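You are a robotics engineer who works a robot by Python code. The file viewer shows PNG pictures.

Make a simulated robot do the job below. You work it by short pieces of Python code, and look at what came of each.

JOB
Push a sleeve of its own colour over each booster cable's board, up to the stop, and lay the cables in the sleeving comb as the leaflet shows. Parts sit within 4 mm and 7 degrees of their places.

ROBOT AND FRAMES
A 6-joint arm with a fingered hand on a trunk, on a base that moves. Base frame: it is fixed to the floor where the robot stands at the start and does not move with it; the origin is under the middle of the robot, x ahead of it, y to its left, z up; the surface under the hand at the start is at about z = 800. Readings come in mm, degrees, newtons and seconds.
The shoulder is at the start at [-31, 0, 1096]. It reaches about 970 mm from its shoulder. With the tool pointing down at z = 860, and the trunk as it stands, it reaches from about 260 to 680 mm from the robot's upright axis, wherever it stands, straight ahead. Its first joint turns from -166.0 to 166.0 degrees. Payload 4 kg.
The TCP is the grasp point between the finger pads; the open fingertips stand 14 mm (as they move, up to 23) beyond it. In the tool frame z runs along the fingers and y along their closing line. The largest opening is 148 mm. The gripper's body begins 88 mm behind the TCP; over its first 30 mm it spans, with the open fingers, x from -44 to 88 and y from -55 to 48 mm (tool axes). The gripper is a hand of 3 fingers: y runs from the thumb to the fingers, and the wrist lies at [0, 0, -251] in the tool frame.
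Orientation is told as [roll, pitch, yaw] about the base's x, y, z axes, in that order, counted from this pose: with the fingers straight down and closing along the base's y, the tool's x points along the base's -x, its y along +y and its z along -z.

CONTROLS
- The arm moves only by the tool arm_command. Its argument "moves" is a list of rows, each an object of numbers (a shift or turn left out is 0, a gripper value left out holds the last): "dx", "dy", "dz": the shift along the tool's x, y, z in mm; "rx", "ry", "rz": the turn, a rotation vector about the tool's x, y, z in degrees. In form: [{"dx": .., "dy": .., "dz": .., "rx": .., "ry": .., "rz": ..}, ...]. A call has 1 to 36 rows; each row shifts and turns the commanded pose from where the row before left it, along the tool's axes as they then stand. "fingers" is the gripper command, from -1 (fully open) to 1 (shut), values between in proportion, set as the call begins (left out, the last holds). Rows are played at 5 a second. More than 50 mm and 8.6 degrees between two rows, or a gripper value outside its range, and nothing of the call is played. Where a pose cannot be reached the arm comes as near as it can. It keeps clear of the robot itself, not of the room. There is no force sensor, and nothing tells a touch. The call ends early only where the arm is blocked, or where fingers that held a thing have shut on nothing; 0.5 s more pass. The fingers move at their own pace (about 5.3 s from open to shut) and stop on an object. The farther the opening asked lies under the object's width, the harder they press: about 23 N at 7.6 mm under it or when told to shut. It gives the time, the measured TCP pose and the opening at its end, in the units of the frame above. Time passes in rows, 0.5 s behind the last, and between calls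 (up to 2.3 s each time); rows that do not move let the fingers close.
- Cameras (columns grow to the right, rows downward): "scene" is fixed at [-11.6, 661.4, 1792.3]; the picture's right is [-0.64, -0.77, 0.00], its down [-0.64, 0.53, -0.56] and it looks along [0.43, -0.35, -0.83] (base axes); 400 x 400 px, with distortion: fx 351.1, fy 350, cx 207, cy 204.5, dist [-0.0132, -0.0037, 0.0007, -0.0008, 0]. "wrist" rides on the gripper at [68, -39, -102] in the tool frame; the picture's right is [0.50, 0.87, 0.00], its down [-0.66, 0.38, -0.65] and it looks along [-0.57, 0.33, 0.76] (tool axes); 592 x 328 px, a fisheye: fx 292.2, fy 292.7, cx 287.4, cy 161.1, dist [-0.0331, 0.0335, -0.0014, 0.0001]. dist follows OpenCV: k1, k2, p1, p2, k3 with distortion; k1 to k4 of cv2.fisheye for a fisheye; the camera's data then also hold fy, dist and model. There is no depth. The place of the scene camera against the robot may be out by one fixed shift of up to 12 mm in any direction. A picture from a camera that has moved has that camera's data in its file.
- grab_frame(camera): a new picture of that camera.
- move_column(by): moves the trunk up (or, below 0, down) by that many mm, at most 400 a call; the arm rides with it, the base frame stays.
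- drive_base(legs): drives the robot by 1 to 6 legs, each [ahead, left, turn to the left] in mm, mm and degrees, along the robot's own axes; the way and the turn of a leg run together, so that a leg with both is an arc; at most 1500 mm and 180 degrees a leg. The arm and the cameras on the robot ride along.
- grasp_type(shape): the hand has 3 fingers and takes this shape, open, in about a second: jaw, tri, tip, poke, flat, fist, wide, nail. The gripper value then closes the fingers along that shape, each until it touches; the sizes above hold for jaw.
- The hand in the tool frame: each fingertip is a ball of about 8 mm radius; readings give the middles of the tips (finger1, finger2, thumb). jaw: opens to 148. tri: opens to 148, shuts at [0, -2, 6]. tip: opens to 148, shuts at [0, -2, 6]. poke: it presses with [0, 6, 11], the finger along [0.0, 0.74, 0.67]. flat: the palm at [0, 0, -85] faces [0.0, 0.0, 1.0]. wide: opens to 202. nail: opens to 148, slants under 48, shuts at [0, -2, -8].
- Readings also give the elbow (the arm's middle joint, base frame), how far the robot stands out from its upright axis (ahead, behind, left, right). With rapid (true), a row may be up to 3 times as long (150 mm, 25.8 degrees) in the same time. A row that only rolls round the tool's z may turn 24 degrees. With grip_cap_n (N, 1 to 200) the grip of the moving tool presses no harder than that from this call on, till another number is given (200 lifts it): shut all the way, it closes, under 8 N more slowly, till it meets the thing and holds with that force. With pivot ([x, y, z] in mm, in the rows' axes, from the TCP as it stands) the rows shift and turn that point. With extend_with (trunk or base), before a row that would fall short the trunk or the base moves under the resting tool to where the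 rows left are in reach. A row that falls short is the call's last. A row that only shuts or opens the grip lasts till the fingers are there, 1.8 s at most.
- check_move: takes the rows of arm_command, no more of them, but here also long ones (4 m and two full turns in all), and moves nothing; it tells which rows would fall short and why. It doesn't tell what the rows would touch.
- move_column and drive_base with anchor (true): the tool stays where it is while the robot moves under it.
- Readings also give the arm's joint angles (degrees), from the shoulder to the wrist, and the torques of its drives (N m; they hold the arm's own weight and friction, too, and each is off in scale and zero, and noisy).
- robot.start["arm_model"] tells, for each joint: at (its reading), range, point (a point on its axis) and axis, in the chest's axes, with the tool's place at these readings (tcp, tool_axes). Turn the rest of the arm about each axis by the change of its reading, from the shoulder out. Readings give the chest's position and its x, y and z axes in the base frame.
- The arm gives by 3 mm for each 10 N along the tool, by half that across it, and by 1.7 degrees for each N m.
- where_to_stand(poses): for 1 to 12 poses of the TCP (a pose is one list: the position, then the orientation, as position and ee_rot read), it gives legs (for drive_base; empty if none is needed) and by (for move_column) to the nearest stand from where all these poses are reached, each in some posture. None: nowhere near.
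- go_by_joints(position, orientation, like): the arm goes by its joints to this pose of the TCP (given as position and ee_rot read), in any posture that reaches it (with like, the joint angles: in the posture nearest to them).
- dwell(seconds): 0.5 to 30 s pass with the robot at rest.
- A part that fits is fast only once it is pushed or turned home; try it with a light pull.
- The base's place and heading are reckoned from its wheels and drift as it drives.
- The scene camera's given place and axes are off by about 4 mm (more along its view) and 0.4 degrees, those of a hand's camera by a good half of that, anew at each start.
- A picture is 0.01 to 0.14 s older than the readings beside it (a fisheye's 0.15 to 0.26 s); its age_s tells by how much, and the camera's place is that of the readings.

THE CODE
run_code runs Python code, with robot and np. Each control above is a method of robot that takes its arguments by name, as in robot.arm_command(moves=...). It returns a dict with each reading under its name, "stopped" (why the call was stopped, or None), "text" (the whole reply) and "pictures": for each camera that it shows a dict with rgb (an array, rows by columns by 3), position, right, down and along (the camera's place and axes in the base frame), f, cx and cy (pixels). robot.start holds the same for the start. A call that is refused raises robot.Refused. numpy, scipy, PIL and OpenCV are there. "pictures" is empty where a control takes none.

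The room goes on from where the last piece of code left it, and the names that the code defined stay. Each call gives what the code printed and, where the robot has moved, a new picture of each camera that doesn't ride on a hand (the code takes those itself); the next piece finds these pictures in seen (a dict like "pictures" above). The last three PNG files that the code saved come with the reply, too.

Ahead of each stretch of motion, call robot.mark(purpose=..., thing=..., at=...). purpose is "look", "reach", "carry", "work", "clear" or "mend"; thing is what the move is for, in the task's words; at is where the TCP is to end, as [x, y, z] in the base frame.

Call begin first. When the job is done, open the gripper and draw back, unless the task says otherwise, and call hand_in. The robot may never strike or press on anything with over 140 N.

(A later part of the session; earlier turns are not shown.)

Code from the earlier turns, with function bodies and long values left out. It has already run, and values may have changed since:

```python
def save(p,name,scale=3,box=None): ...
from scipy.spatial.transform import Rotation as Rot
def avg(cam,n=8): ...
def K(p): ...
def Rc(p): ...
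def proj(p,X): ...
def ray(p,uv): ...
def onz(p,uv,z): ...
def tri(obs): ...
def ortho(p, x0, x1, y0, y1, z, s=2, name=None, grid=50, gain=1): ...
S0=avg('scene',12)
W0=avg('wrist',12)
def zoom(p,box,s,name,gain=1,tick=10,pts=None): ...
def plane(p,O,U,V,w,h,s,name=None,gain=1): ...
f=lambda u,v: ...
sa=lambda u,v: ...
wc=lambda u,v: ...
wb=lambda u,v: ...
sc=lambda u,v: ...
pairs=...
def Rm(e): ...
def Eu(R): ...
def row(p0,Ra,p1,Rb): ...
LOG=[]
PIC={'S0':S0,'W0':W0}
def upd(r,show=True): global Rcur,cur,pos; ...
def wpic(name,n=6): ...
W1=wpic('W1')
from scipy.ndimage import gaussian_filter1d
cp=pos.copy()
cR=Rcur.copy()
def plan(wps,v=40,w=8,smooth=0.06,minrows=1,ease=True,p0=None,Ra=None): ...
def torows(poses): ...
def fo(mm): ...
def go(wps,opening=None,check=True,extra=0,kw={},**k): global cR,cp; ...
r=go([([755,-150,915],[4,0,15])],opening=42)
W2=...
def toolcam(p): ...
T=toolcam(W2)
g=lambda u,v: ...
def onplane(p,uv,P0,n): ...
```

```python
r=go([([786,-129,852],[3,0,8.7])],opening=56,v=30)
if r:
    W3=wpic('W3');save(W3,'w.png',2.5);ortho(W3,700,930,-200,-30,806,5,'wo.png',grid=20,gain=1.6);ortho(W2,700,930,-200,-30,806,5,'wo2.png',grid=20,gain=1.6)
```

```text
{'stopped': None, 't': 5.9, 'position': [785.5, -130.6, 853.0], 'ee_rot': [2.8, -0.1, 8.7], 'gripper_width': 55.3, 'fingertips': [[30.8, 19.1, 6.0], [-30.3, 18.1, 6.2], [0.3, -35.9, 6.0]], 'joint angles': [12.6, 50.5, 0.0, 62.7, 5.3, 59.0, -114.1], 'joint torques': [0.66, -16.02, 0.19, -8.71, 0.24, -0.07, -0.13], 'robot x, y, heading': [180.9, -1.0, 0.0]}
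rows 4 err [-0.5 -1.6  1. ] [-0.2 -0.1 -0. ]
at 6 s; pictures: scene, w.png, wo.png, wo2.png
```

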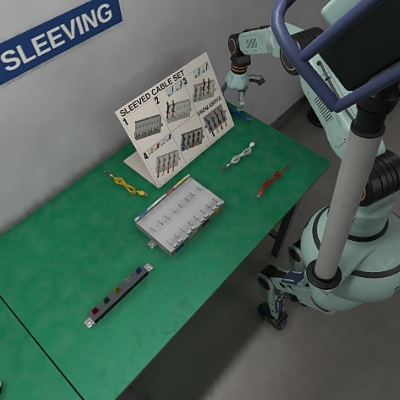

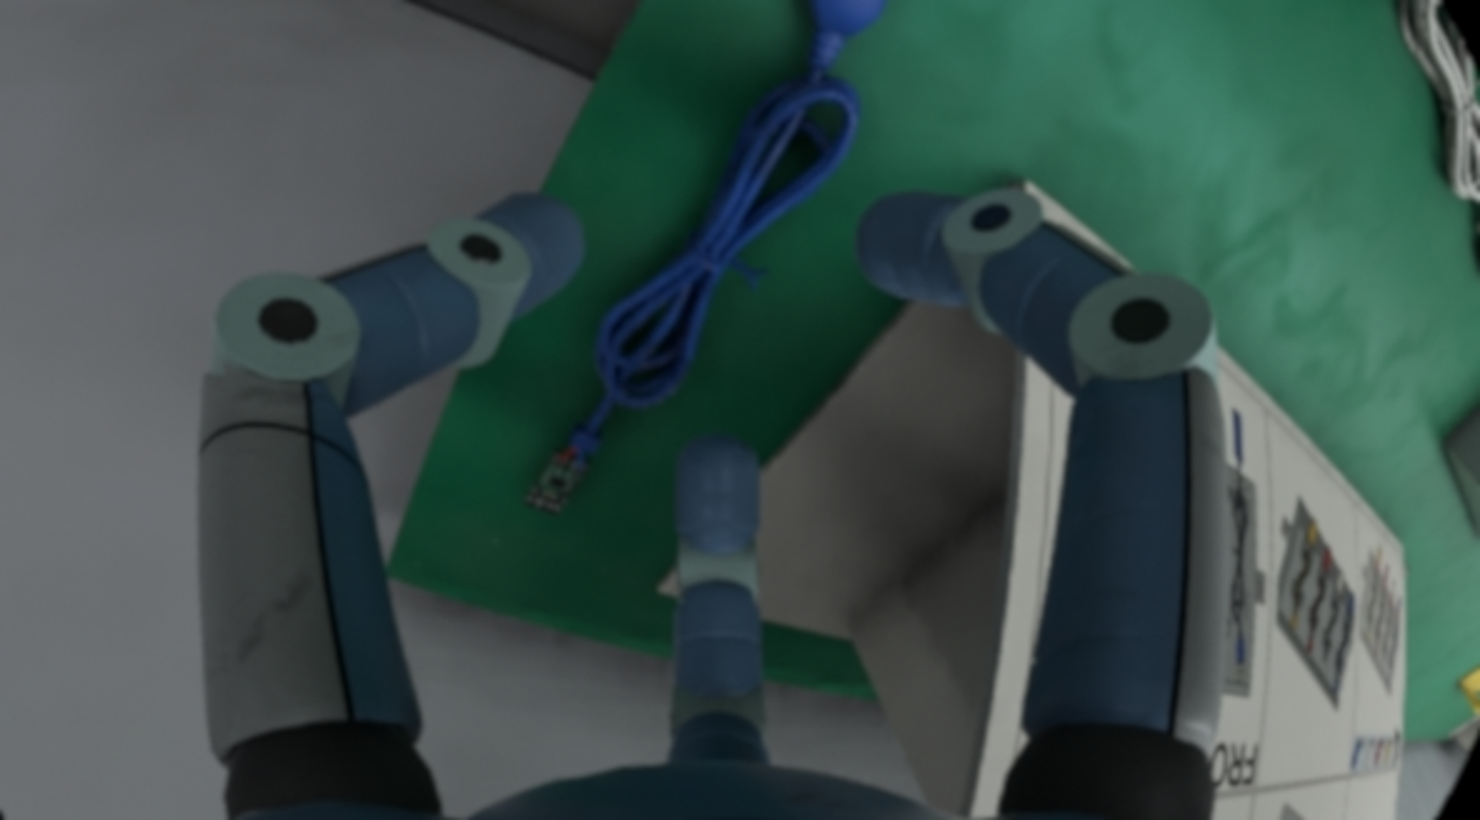

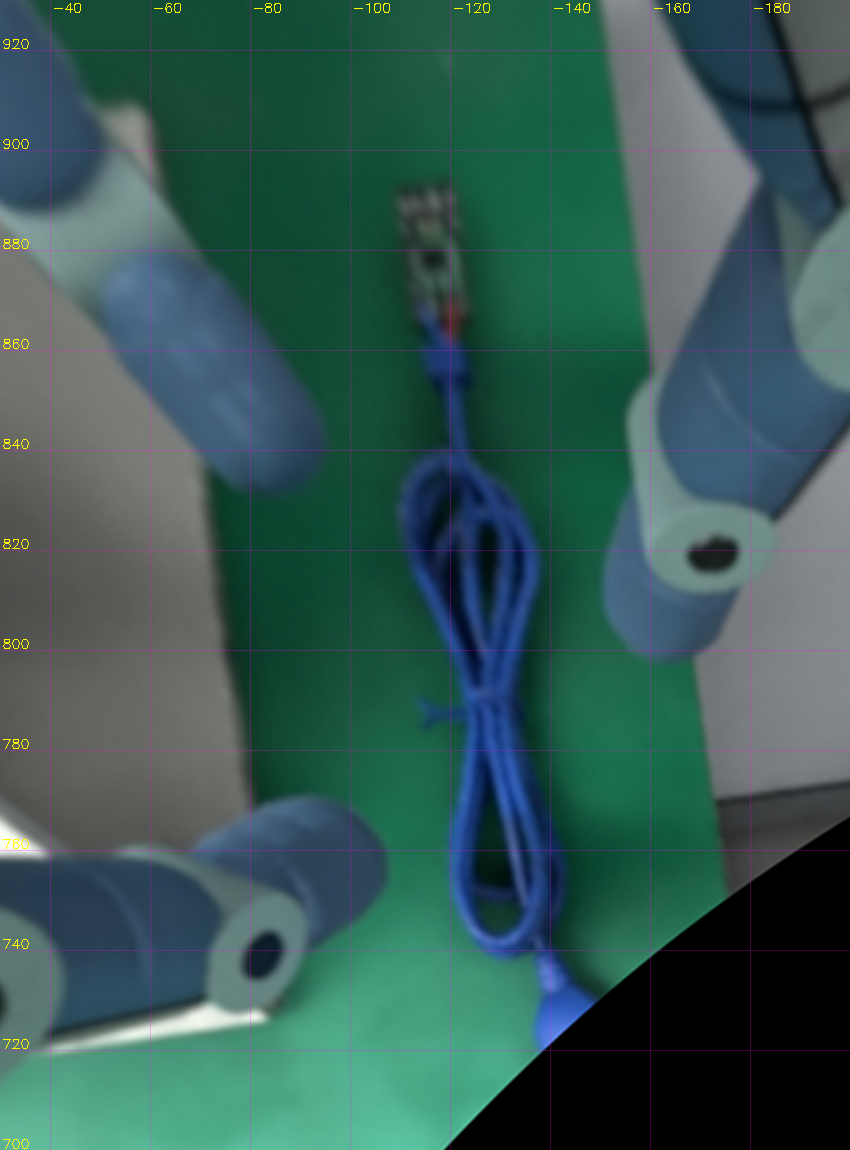

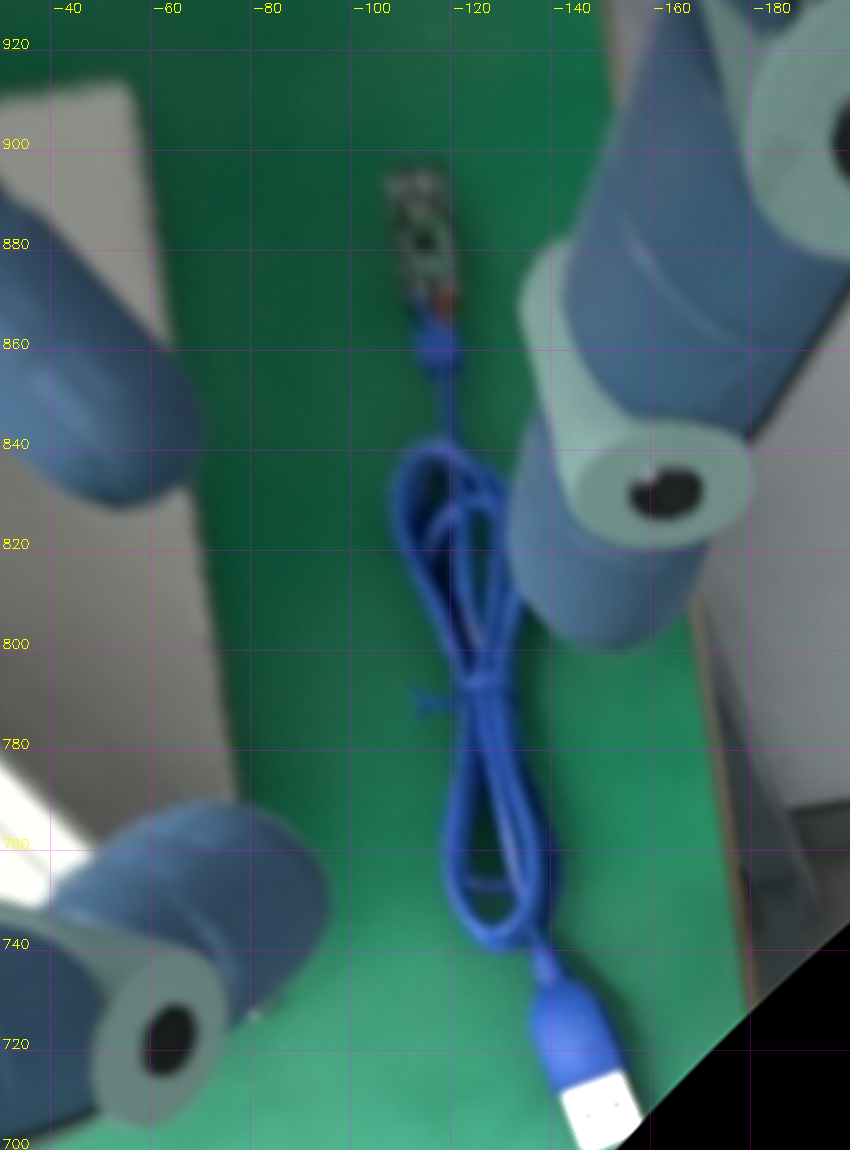

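```python
r=go([([787,-123.8,814.3],[2.5,0,8.7])],v=20)
def grip(f,**kw):
    return upd(robot.arm_command(moves=[{'dx':0}],fingers=f,**kw))
if r and not r['stopped']:
    W4=wpic('W4');save(W4,'w0.png',2.5)
    grip(1)
    W5=wpic('W5');save(W5,'w.png',2.5)
```

```text
{'stopped': None, 't': 7.3, 'position': [785.9, -124.9, 816.3], 'ee_rot': [2.3, 0.2, 8.6], 'gripper_width': 56.0, 'fingertips': [[30.8, 19.1, 6.0], [-30.3, 18.1, 6.2], [-0.8, -34.8, 5.7]], 'joint angles': [11.8, 53.9, 0.0, 62.4, 4.7, 56.0, -113.1], 'joint torques': [0.65, -15.07, 0.48, -6.93, 0.35, -0.02, -0.11], 'robot x, y, heading': [181.0, -1.0, 0.0]}
rows 4 err [-1.1 -1.1  2. ] [-0.2  0.2 -0.1]
{'stopped': None, 't': 10.3, 'position': [786.1, -125.9, 815.6], 'ee_rot': [2.4, 0.1, 8.7], 'gripper_width': 10.4, 'fingertips': [[4.5, 4.3, 4.8], [-4.9, 2.6, 4.3], [0.2, -17.3, 4.9]], 'joint angles': [11.8, 53.9, 0.0, 62.5, 4.9, 55.8, -113.3], 'joint torques': [0.78, -16.09, 0.13, -8.14, 0.29, -0.01, -0.13], 'robot x, y, heading': [180.9, -1.0, 0.0]}
at 10 s; pictures: scene, w0.png, w.png
```

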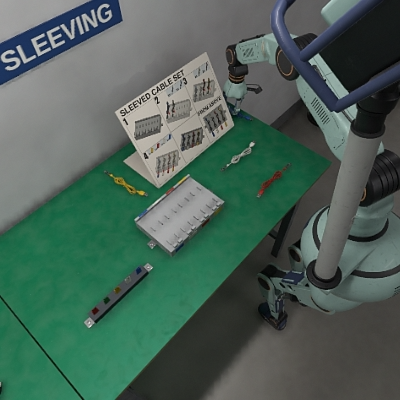

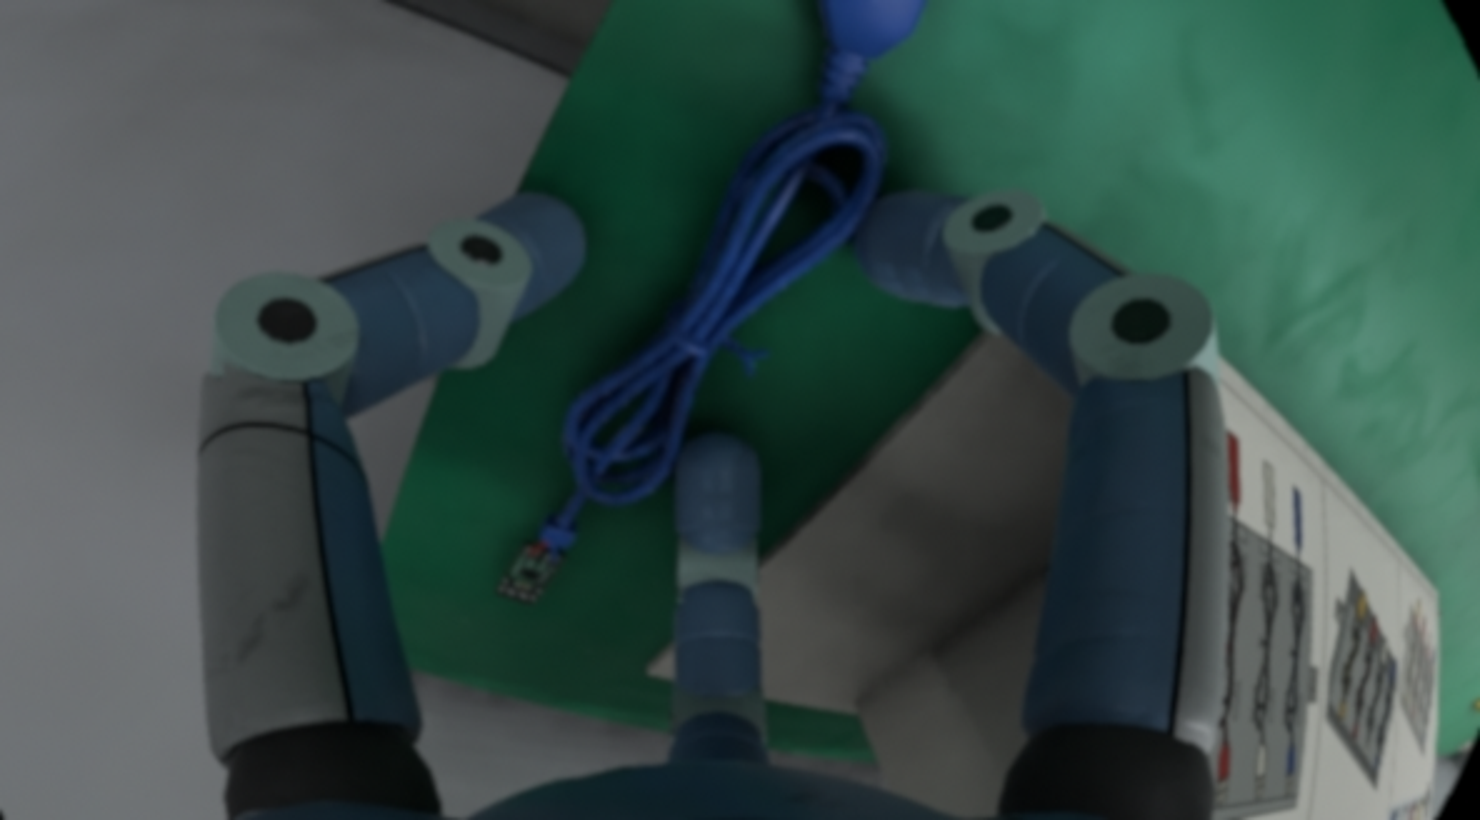

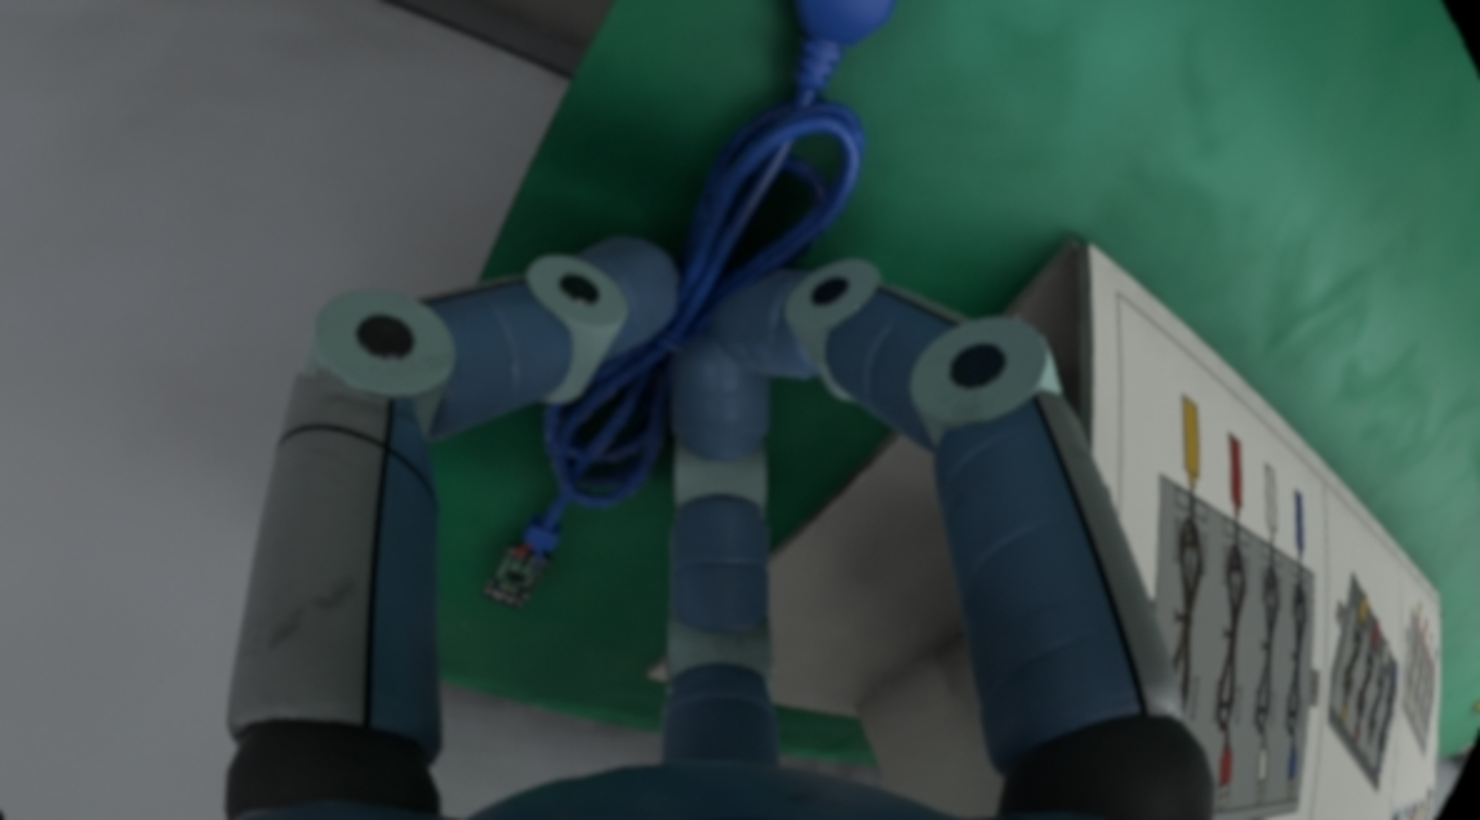

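```python
robot.mark(purpose='carry',thing='blue booster cable',at=[490,432,850])
r=go([([786,-126,840],[2.5,0,8.7]),([735,-135,900],[2.5,0,8.7])],v=25)
W6=wpic('W6');save(W6,'w.png',2.5)
S=avg('scene');zoom(S,(200,50,300,170),9,'a.png',gain=1.4)
```

```text
{'stopped': None, 't': 11.9, 'position': [735.1, -136.2, 899.9], 'ee_rot': [2.5, -0.1, 8.6], 'gripper_width': 10.4, 'fingertips': [[4.5, 4.3, 4.8], [-4.9, 2.6, 4.3], [0.2, -17.3, 4.9]], 'joint angles': [14.2, 38.9, 0.0, 77.7, 5.4, 55.7, -116.0], 'joint torques': [0.94, -14.47, 0.49, -8.67, 0.15, -0.01, -0.09], 'robot x, y, heading': [180.9, -1.0, 0.0]}
rows 6 err [ 0.1 -1.2 -0.1] [ 0.  -0.1 -0.1]
at 12 s; pictures: scene, w.png, a.png
```

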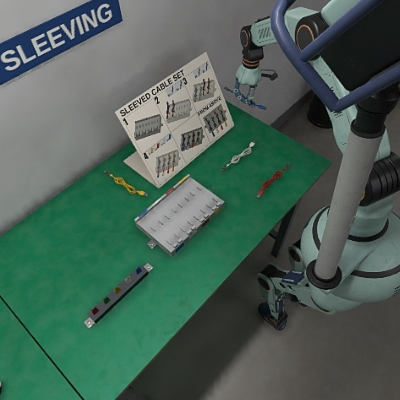

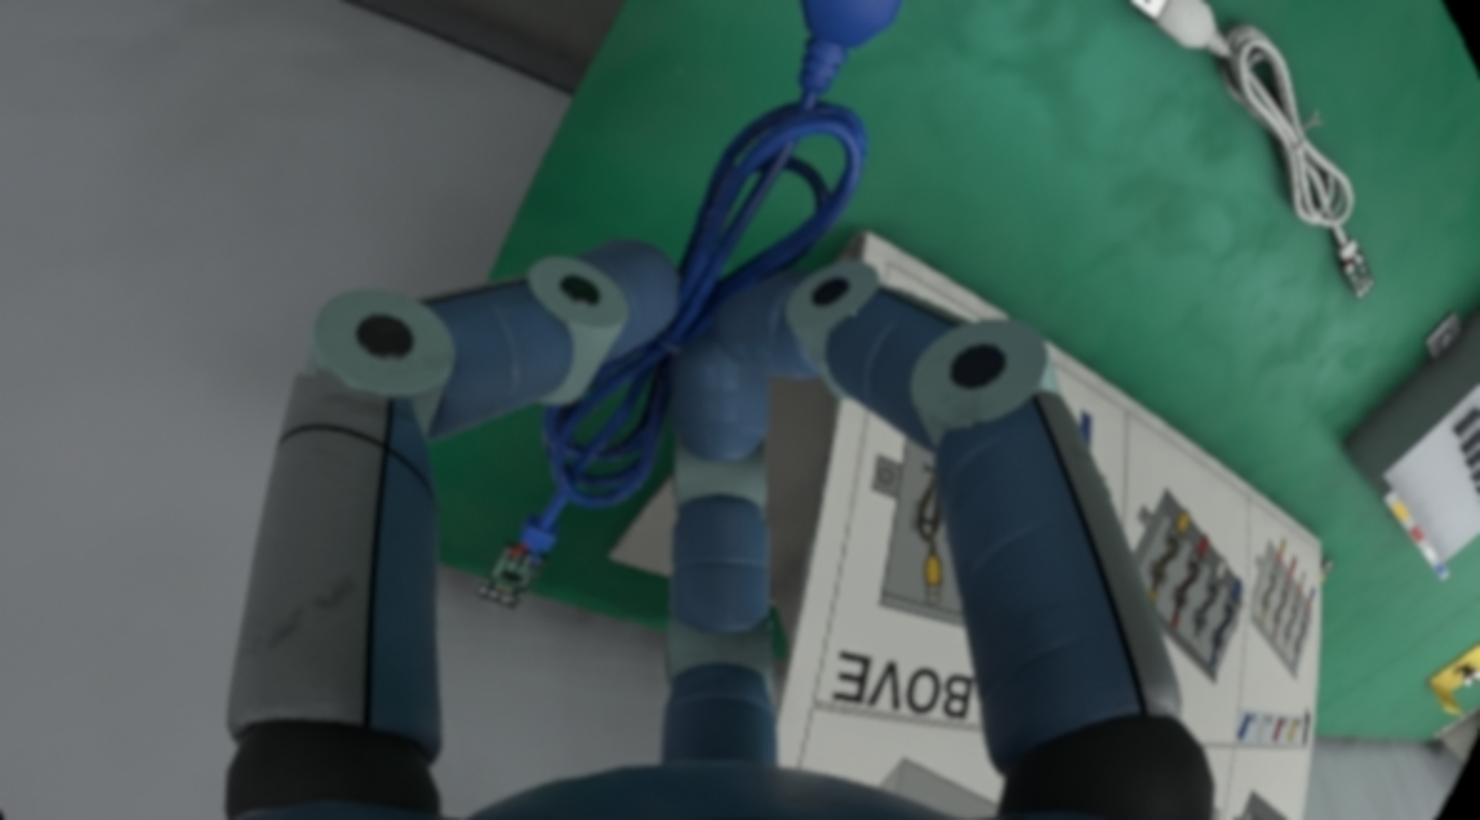

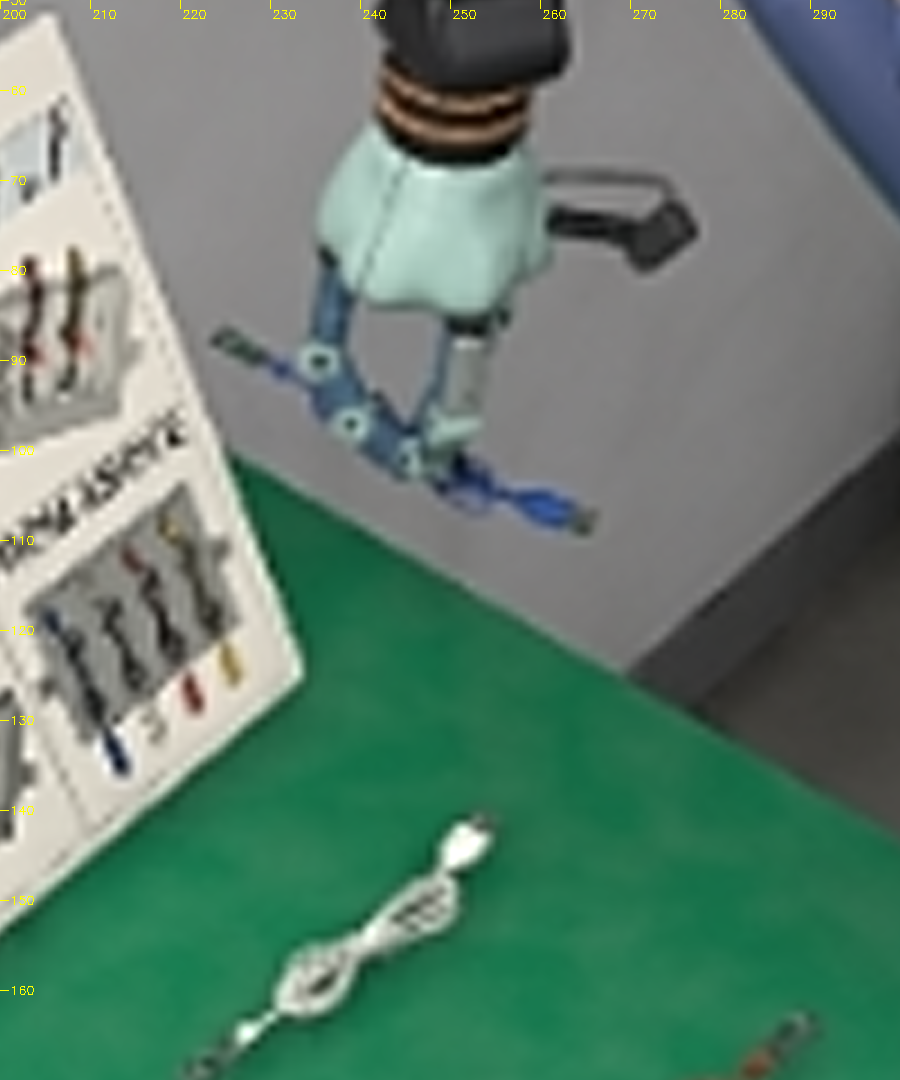

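```python
r=go([([650,-90,915],[2.5,0,-20]),([570,150,925],[2.5,0,-95]),([490,420,895],[2.5,0,-171.5])],v=40,w=8.2)
if r:
    W7=wpic('W7');save(W7,'w.png',2.5);ortho(W7,370,620,300,520,838,5,'wo.png',grid=20)
    S=avg('scene');zoom(S,(110,150,240,280),8,'a.png',gain=1.2)
```

```text
{'stopped': None, 't': 17.1, 'position': [489.9, 418.9, 895.8], 'ee_rot': [2.5, 0.2, -171.6], 'gripper_width': 10.4, 'fingertips': [[4.5, 4.3, 4.8], [-4.9, 2.6, 4.3], [0.2, -17.3, 4.9]], 'joint angles': [-52.8, 35.0, 0.0, 93.0, -12.0, 48.9, 142.2], 'joint torques': [-3.1, -13.48, 0.35, -7.29, 0.22, -0.16, -0.17], 'robot x, y, heading': [180.9, -1.0, 0.0]}
rows 24 err [-0.1 -1.1  0.8] [ 0.  -0.2 -0.1]
at 17 s; pictures: scene, w.png, wo.png, a.png
```

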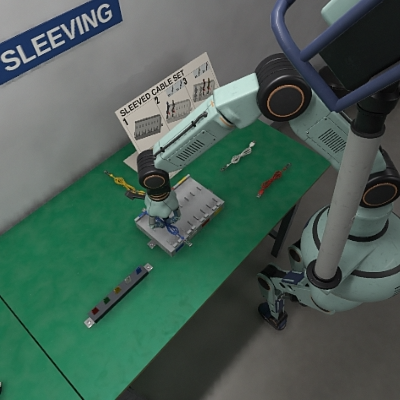

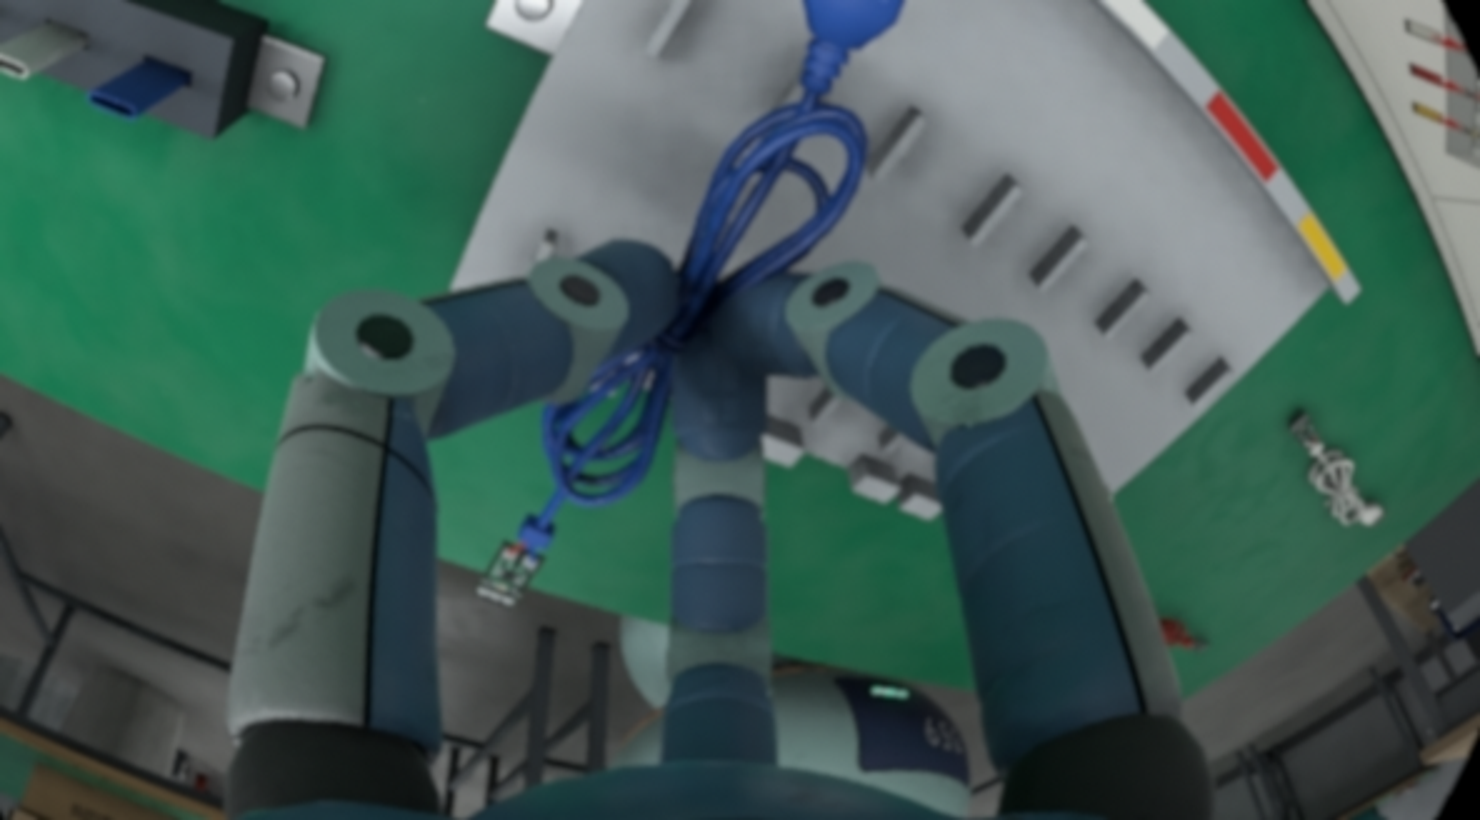

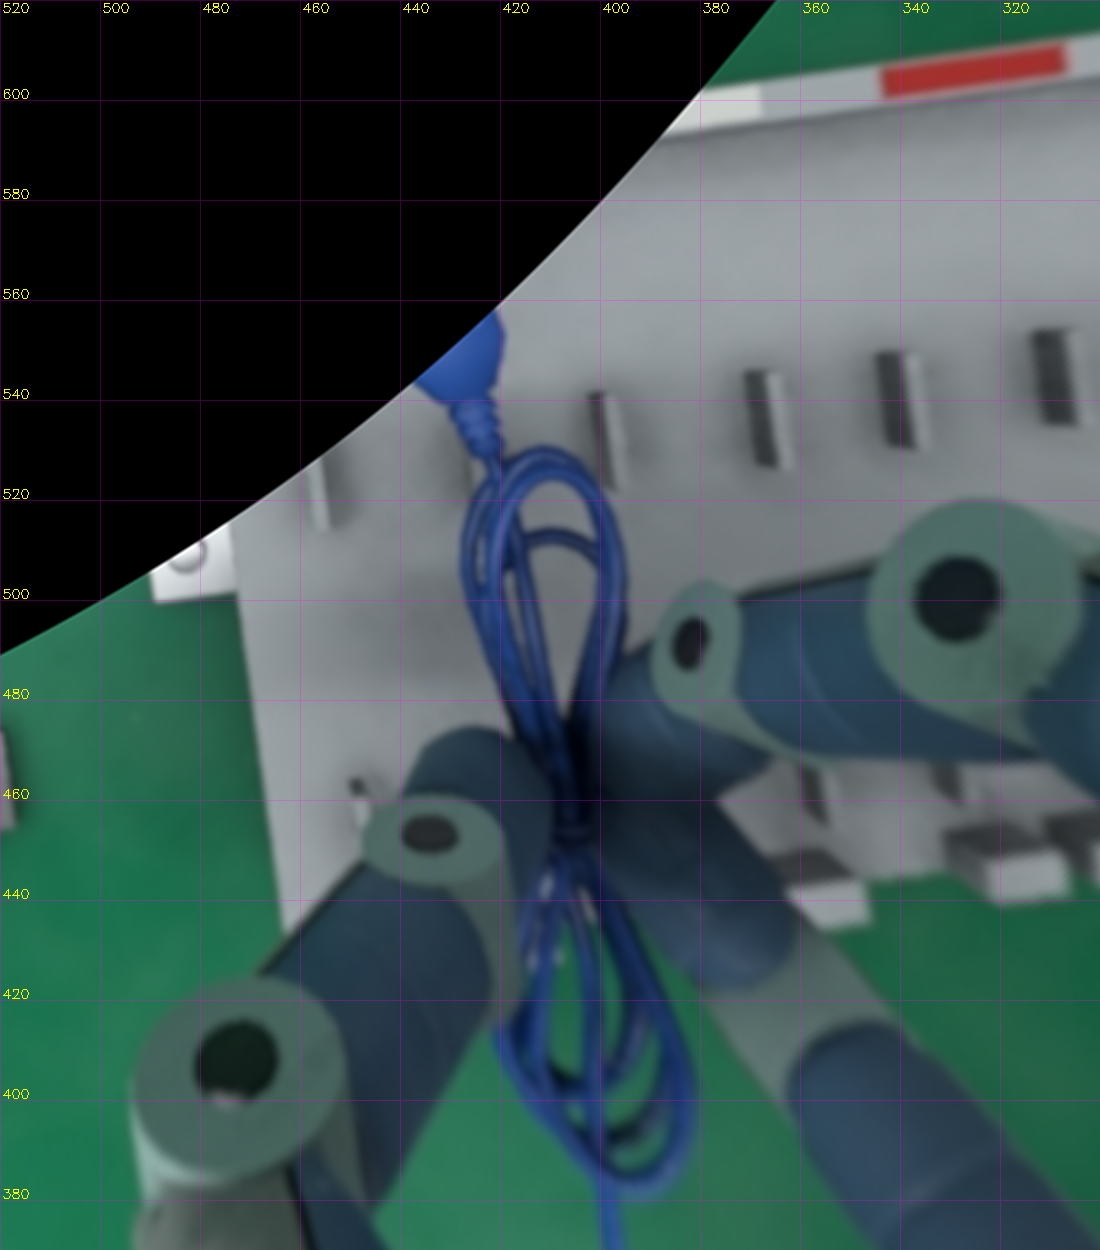

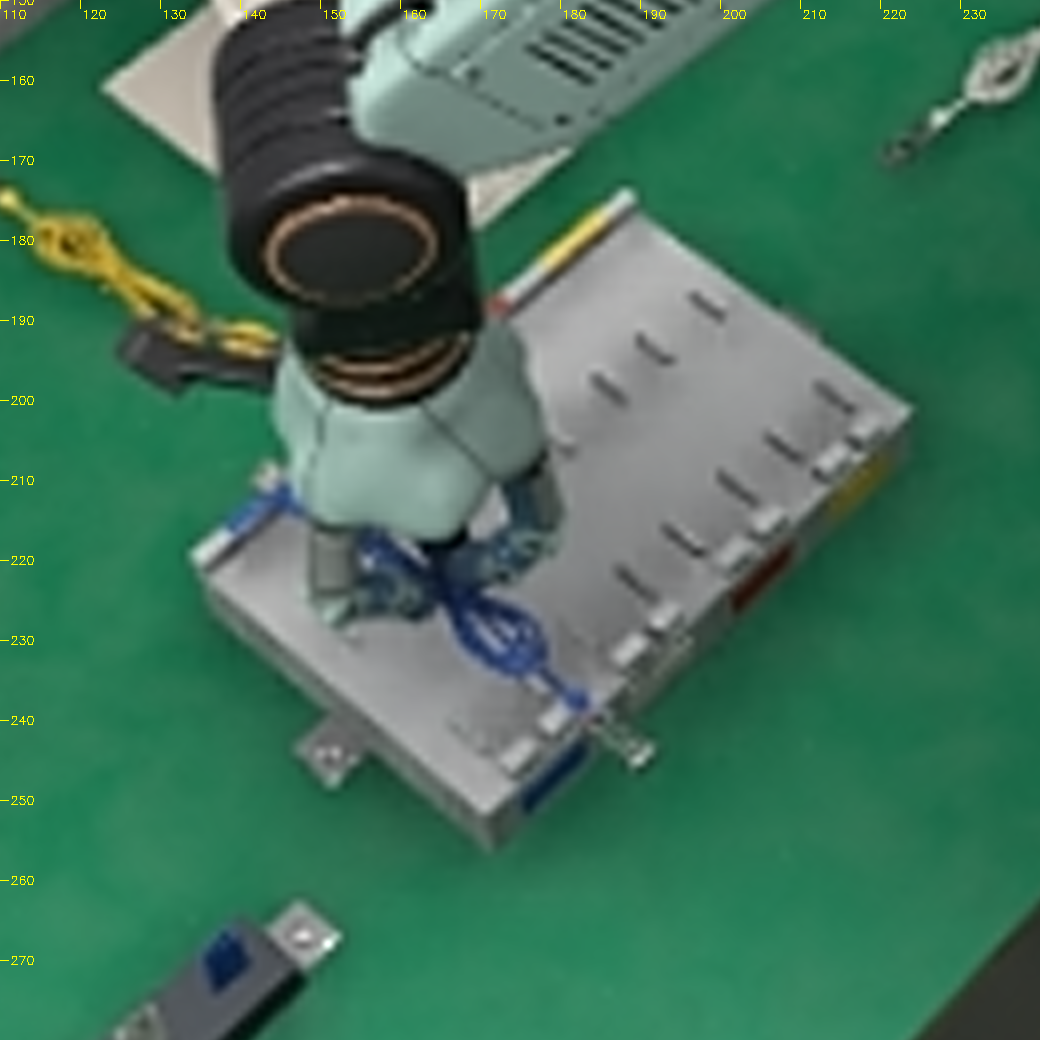

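```python
zoom(W7,(330,0,560,170),6.5,'a.png',gain=1.2)
zoom(W7,(290,140,460,220),9,'b.png',gain=1.4)
zoom(W7,(0,0,290,130),5.3,'c.png',gain=1.2)
```

```text
at 17 s; pictures: a.png, b.png, c.png
```

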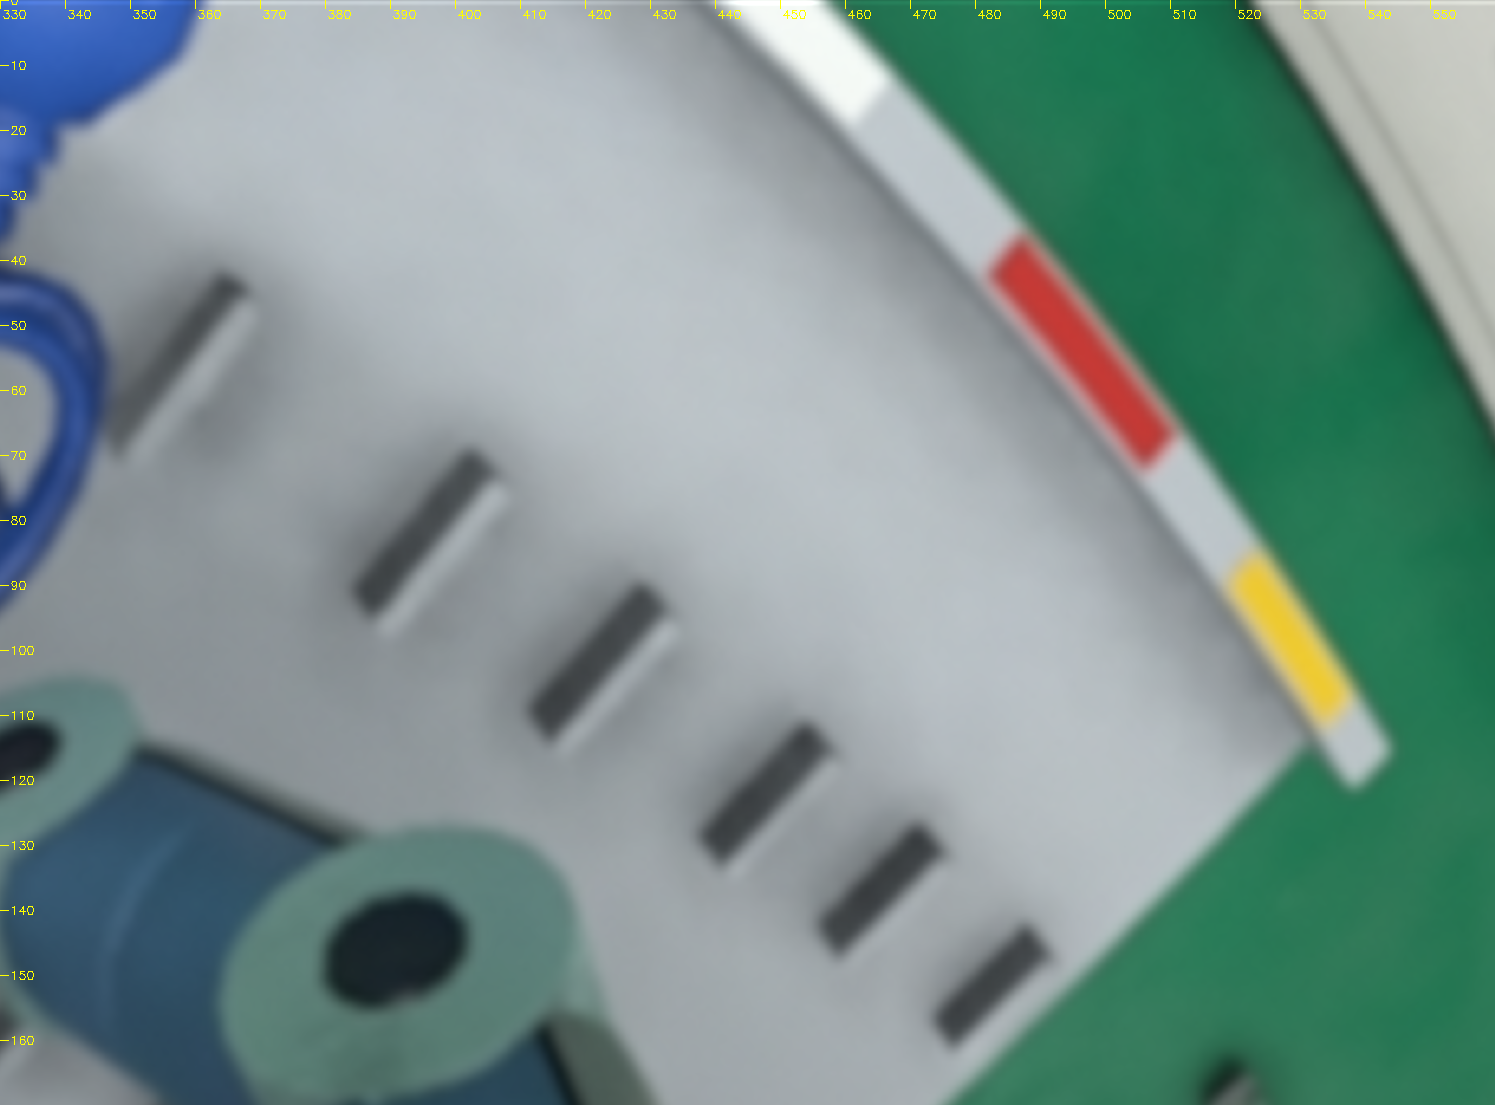

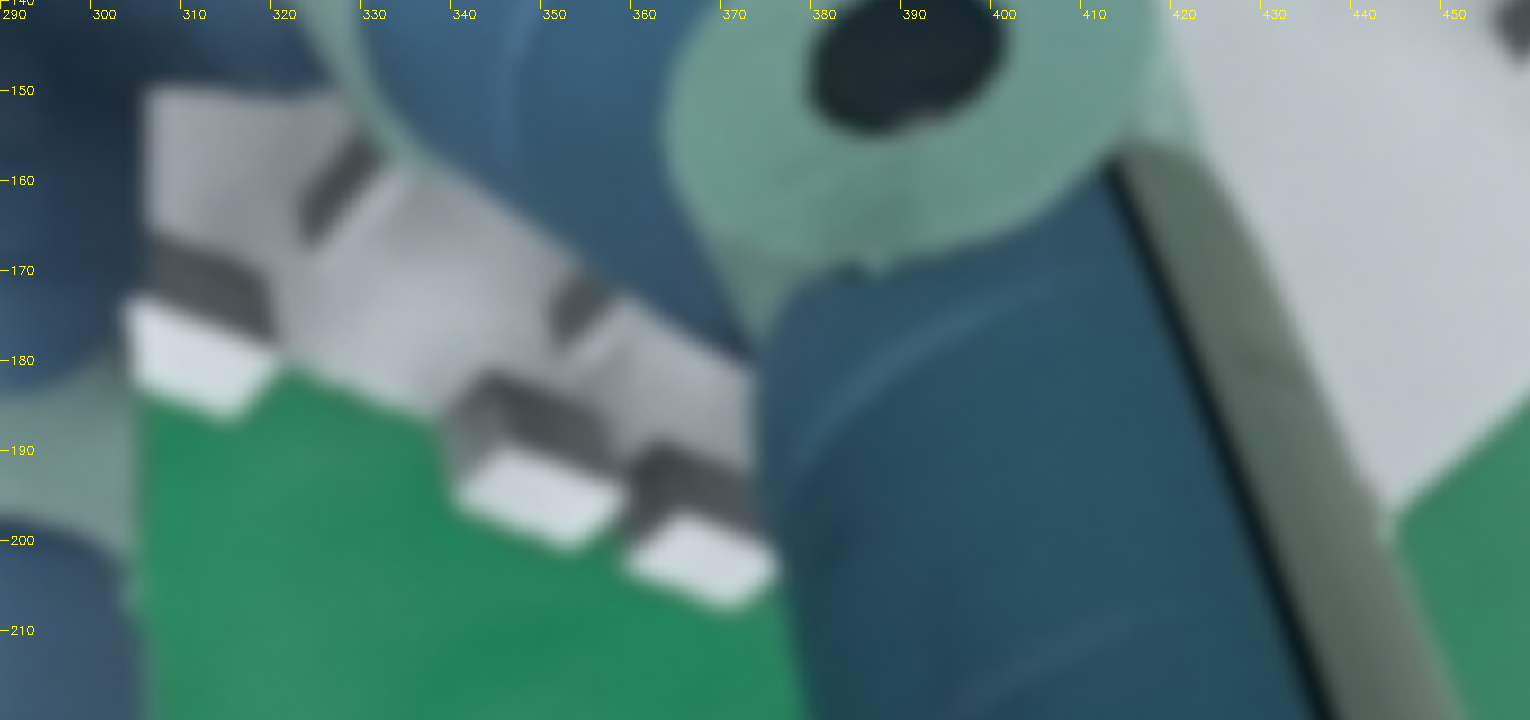

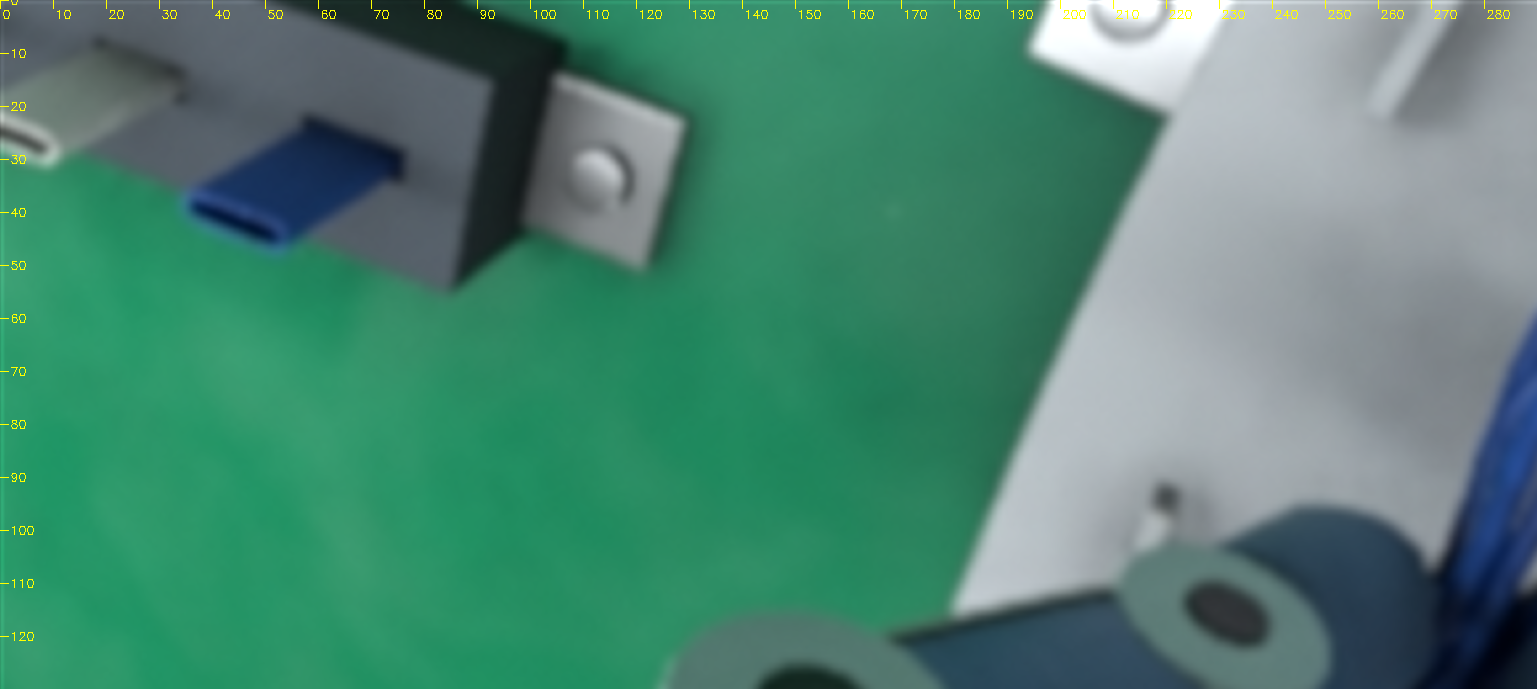

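```python
from scipy.optimize import least_squares
M=dict(Wd=123,D=165,tw=7,hw=10,H=35,p=59.3,ub0=0.5,ub1=8,g=2.5,vb=17,hb=10,vf=15,of=0,tf=2.5,hf=7,ua1=40,uc0=88,uc1=108,lab=18,m=0.5,su=82,sv=135,sw=-31,vfa=16)
A7=lambda u,v:(330+u/6.5,v/6.5);B7=lambda u,v:(290+u/9,140+v/9);C7=lambda u,v:(u/5.3,v/5.3)
names={'FRtop':'0,-Wd,0','FLtop':'0,Wd,0','FLbot':'0,Wd,-H','BRwall':'D,-Wd,hw','BLwall':'D,Wd,hw','yel':'D-tw/2,-1.5*p,hw','red':'D-tw/2,-.5*p,hw','blue':'D-tw/2,1.5*p,hw'}
for i in range(8): names['b%d'%(i+1)]='(ub0+ub1)/2,%g*p+%d*(g+vb)/2,hb'%(i//2-1.5,2*(i%2)-1)
OBS=[]
for k,e in names.items(): OBS+=[('S0',e,pairs[k][0]),('W0',e,pairs[k][1])]
OBS+=[('S0','su,sv,sw',sa(324,1066)),('W0','su,-sv,sw',wc(156,381)),('W1','su,-sv,sw',g(842,148))]
for ve,cs in [('.5*p-vf+of',[(472,447),(499,474),(373,621),(349,594)]),('-.5*p+vf+tf+of',[(643,580),(670,610),(549,745),(524,713)]),('-.5*p-vf+of',[(807,720),(835,750),(721,869),(696,837)]),('-1.5*p+vf+tf+of',[(919,821),(947,853),(838,958),(814,924)]),('-1.5*p-vf+of',[(1027,924),(1052,957),(953,1050),(931,1017)]),('.5*p+vf+tf+of',[(222,270),(250,290),(120,460)])]:
    for (uu,ww),c in zip([('uc1','0'),('uc1','hf'),('uc0','hf'),('uc0','0')],cs): OBS.append(('W7',f'{uu},{ve},{ww}',A7(*c)))
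OBS+=[('W7','D,-Wd,hw',A7(1393,748)),('W7','D-tw,-Wd,hw',A7(1353,793))]
for e,c in [('D-m,-.5*p+lab',(1024,231)),('D-tw+m,-.5*p+lab',(987,273)),('D-tw+m,-.5*p-lab',(1144,473)),('D-m,-.5*p-lab',(1179,433)),('D-m,-1.5*p+lab',(1260,547)),('D-tw+m,-1.5*p+lab',(1225,584)),('D-tw+m,-1.5*p-lab',(1326,732)),('D-m,-1.5*p-lab',(1355,700))]: OBS.append(('W7',e+',hw',A7(*c)))
for e,c in [('ub1,.5*p-vb,hb',(281,351)),('ub0,.5*p-vb,hb',(236,424)),('ub1,-.5*p+vb,hb',(507,445)),('ub1,-.5*p+g,hb',(630,487)),('ub0,-.5*p+g,hb',(573,552)),('ub0,-.5*p+vb,hb',(450,502)),('ub1,-.5*p+vb,0',(492,368)),('ub1,-.5*p-g,hb',(679,509)),('ub1,-.5*p-vb,hb',(785,553)),('ub0,-.5*p-vb,hb',(735,613)),('ub0,-.5*p-g,hb',(619,566)),('ub1,-.5*p-g,0',(661,438)),('0,t,0',(360,397)),('t,-Wd,0',(1460,455))]: OBS.append(('W7',e,B7(*c)))
OBS+=[('W7','t,-Wd,0',A7(1130,920))]+[('W7','t,Wd,0',C7(*c)) for c in [(1170,118),(1058,340),(952,605)]]+[('W7','uc0,1.5*p+vf+tf/2+of,hf',C7(1381,120)),('W7','ua1,1.5*p+vfa+tf/2,hf/2',C7(1166,497))]
zoom(W1,(315,10,465,175),8,'a.png');zoom(W6,(520,110,592,245),9,'b.png',gain=1.2)
```

```text
at 17 s; pictures: a.png, b.png
```

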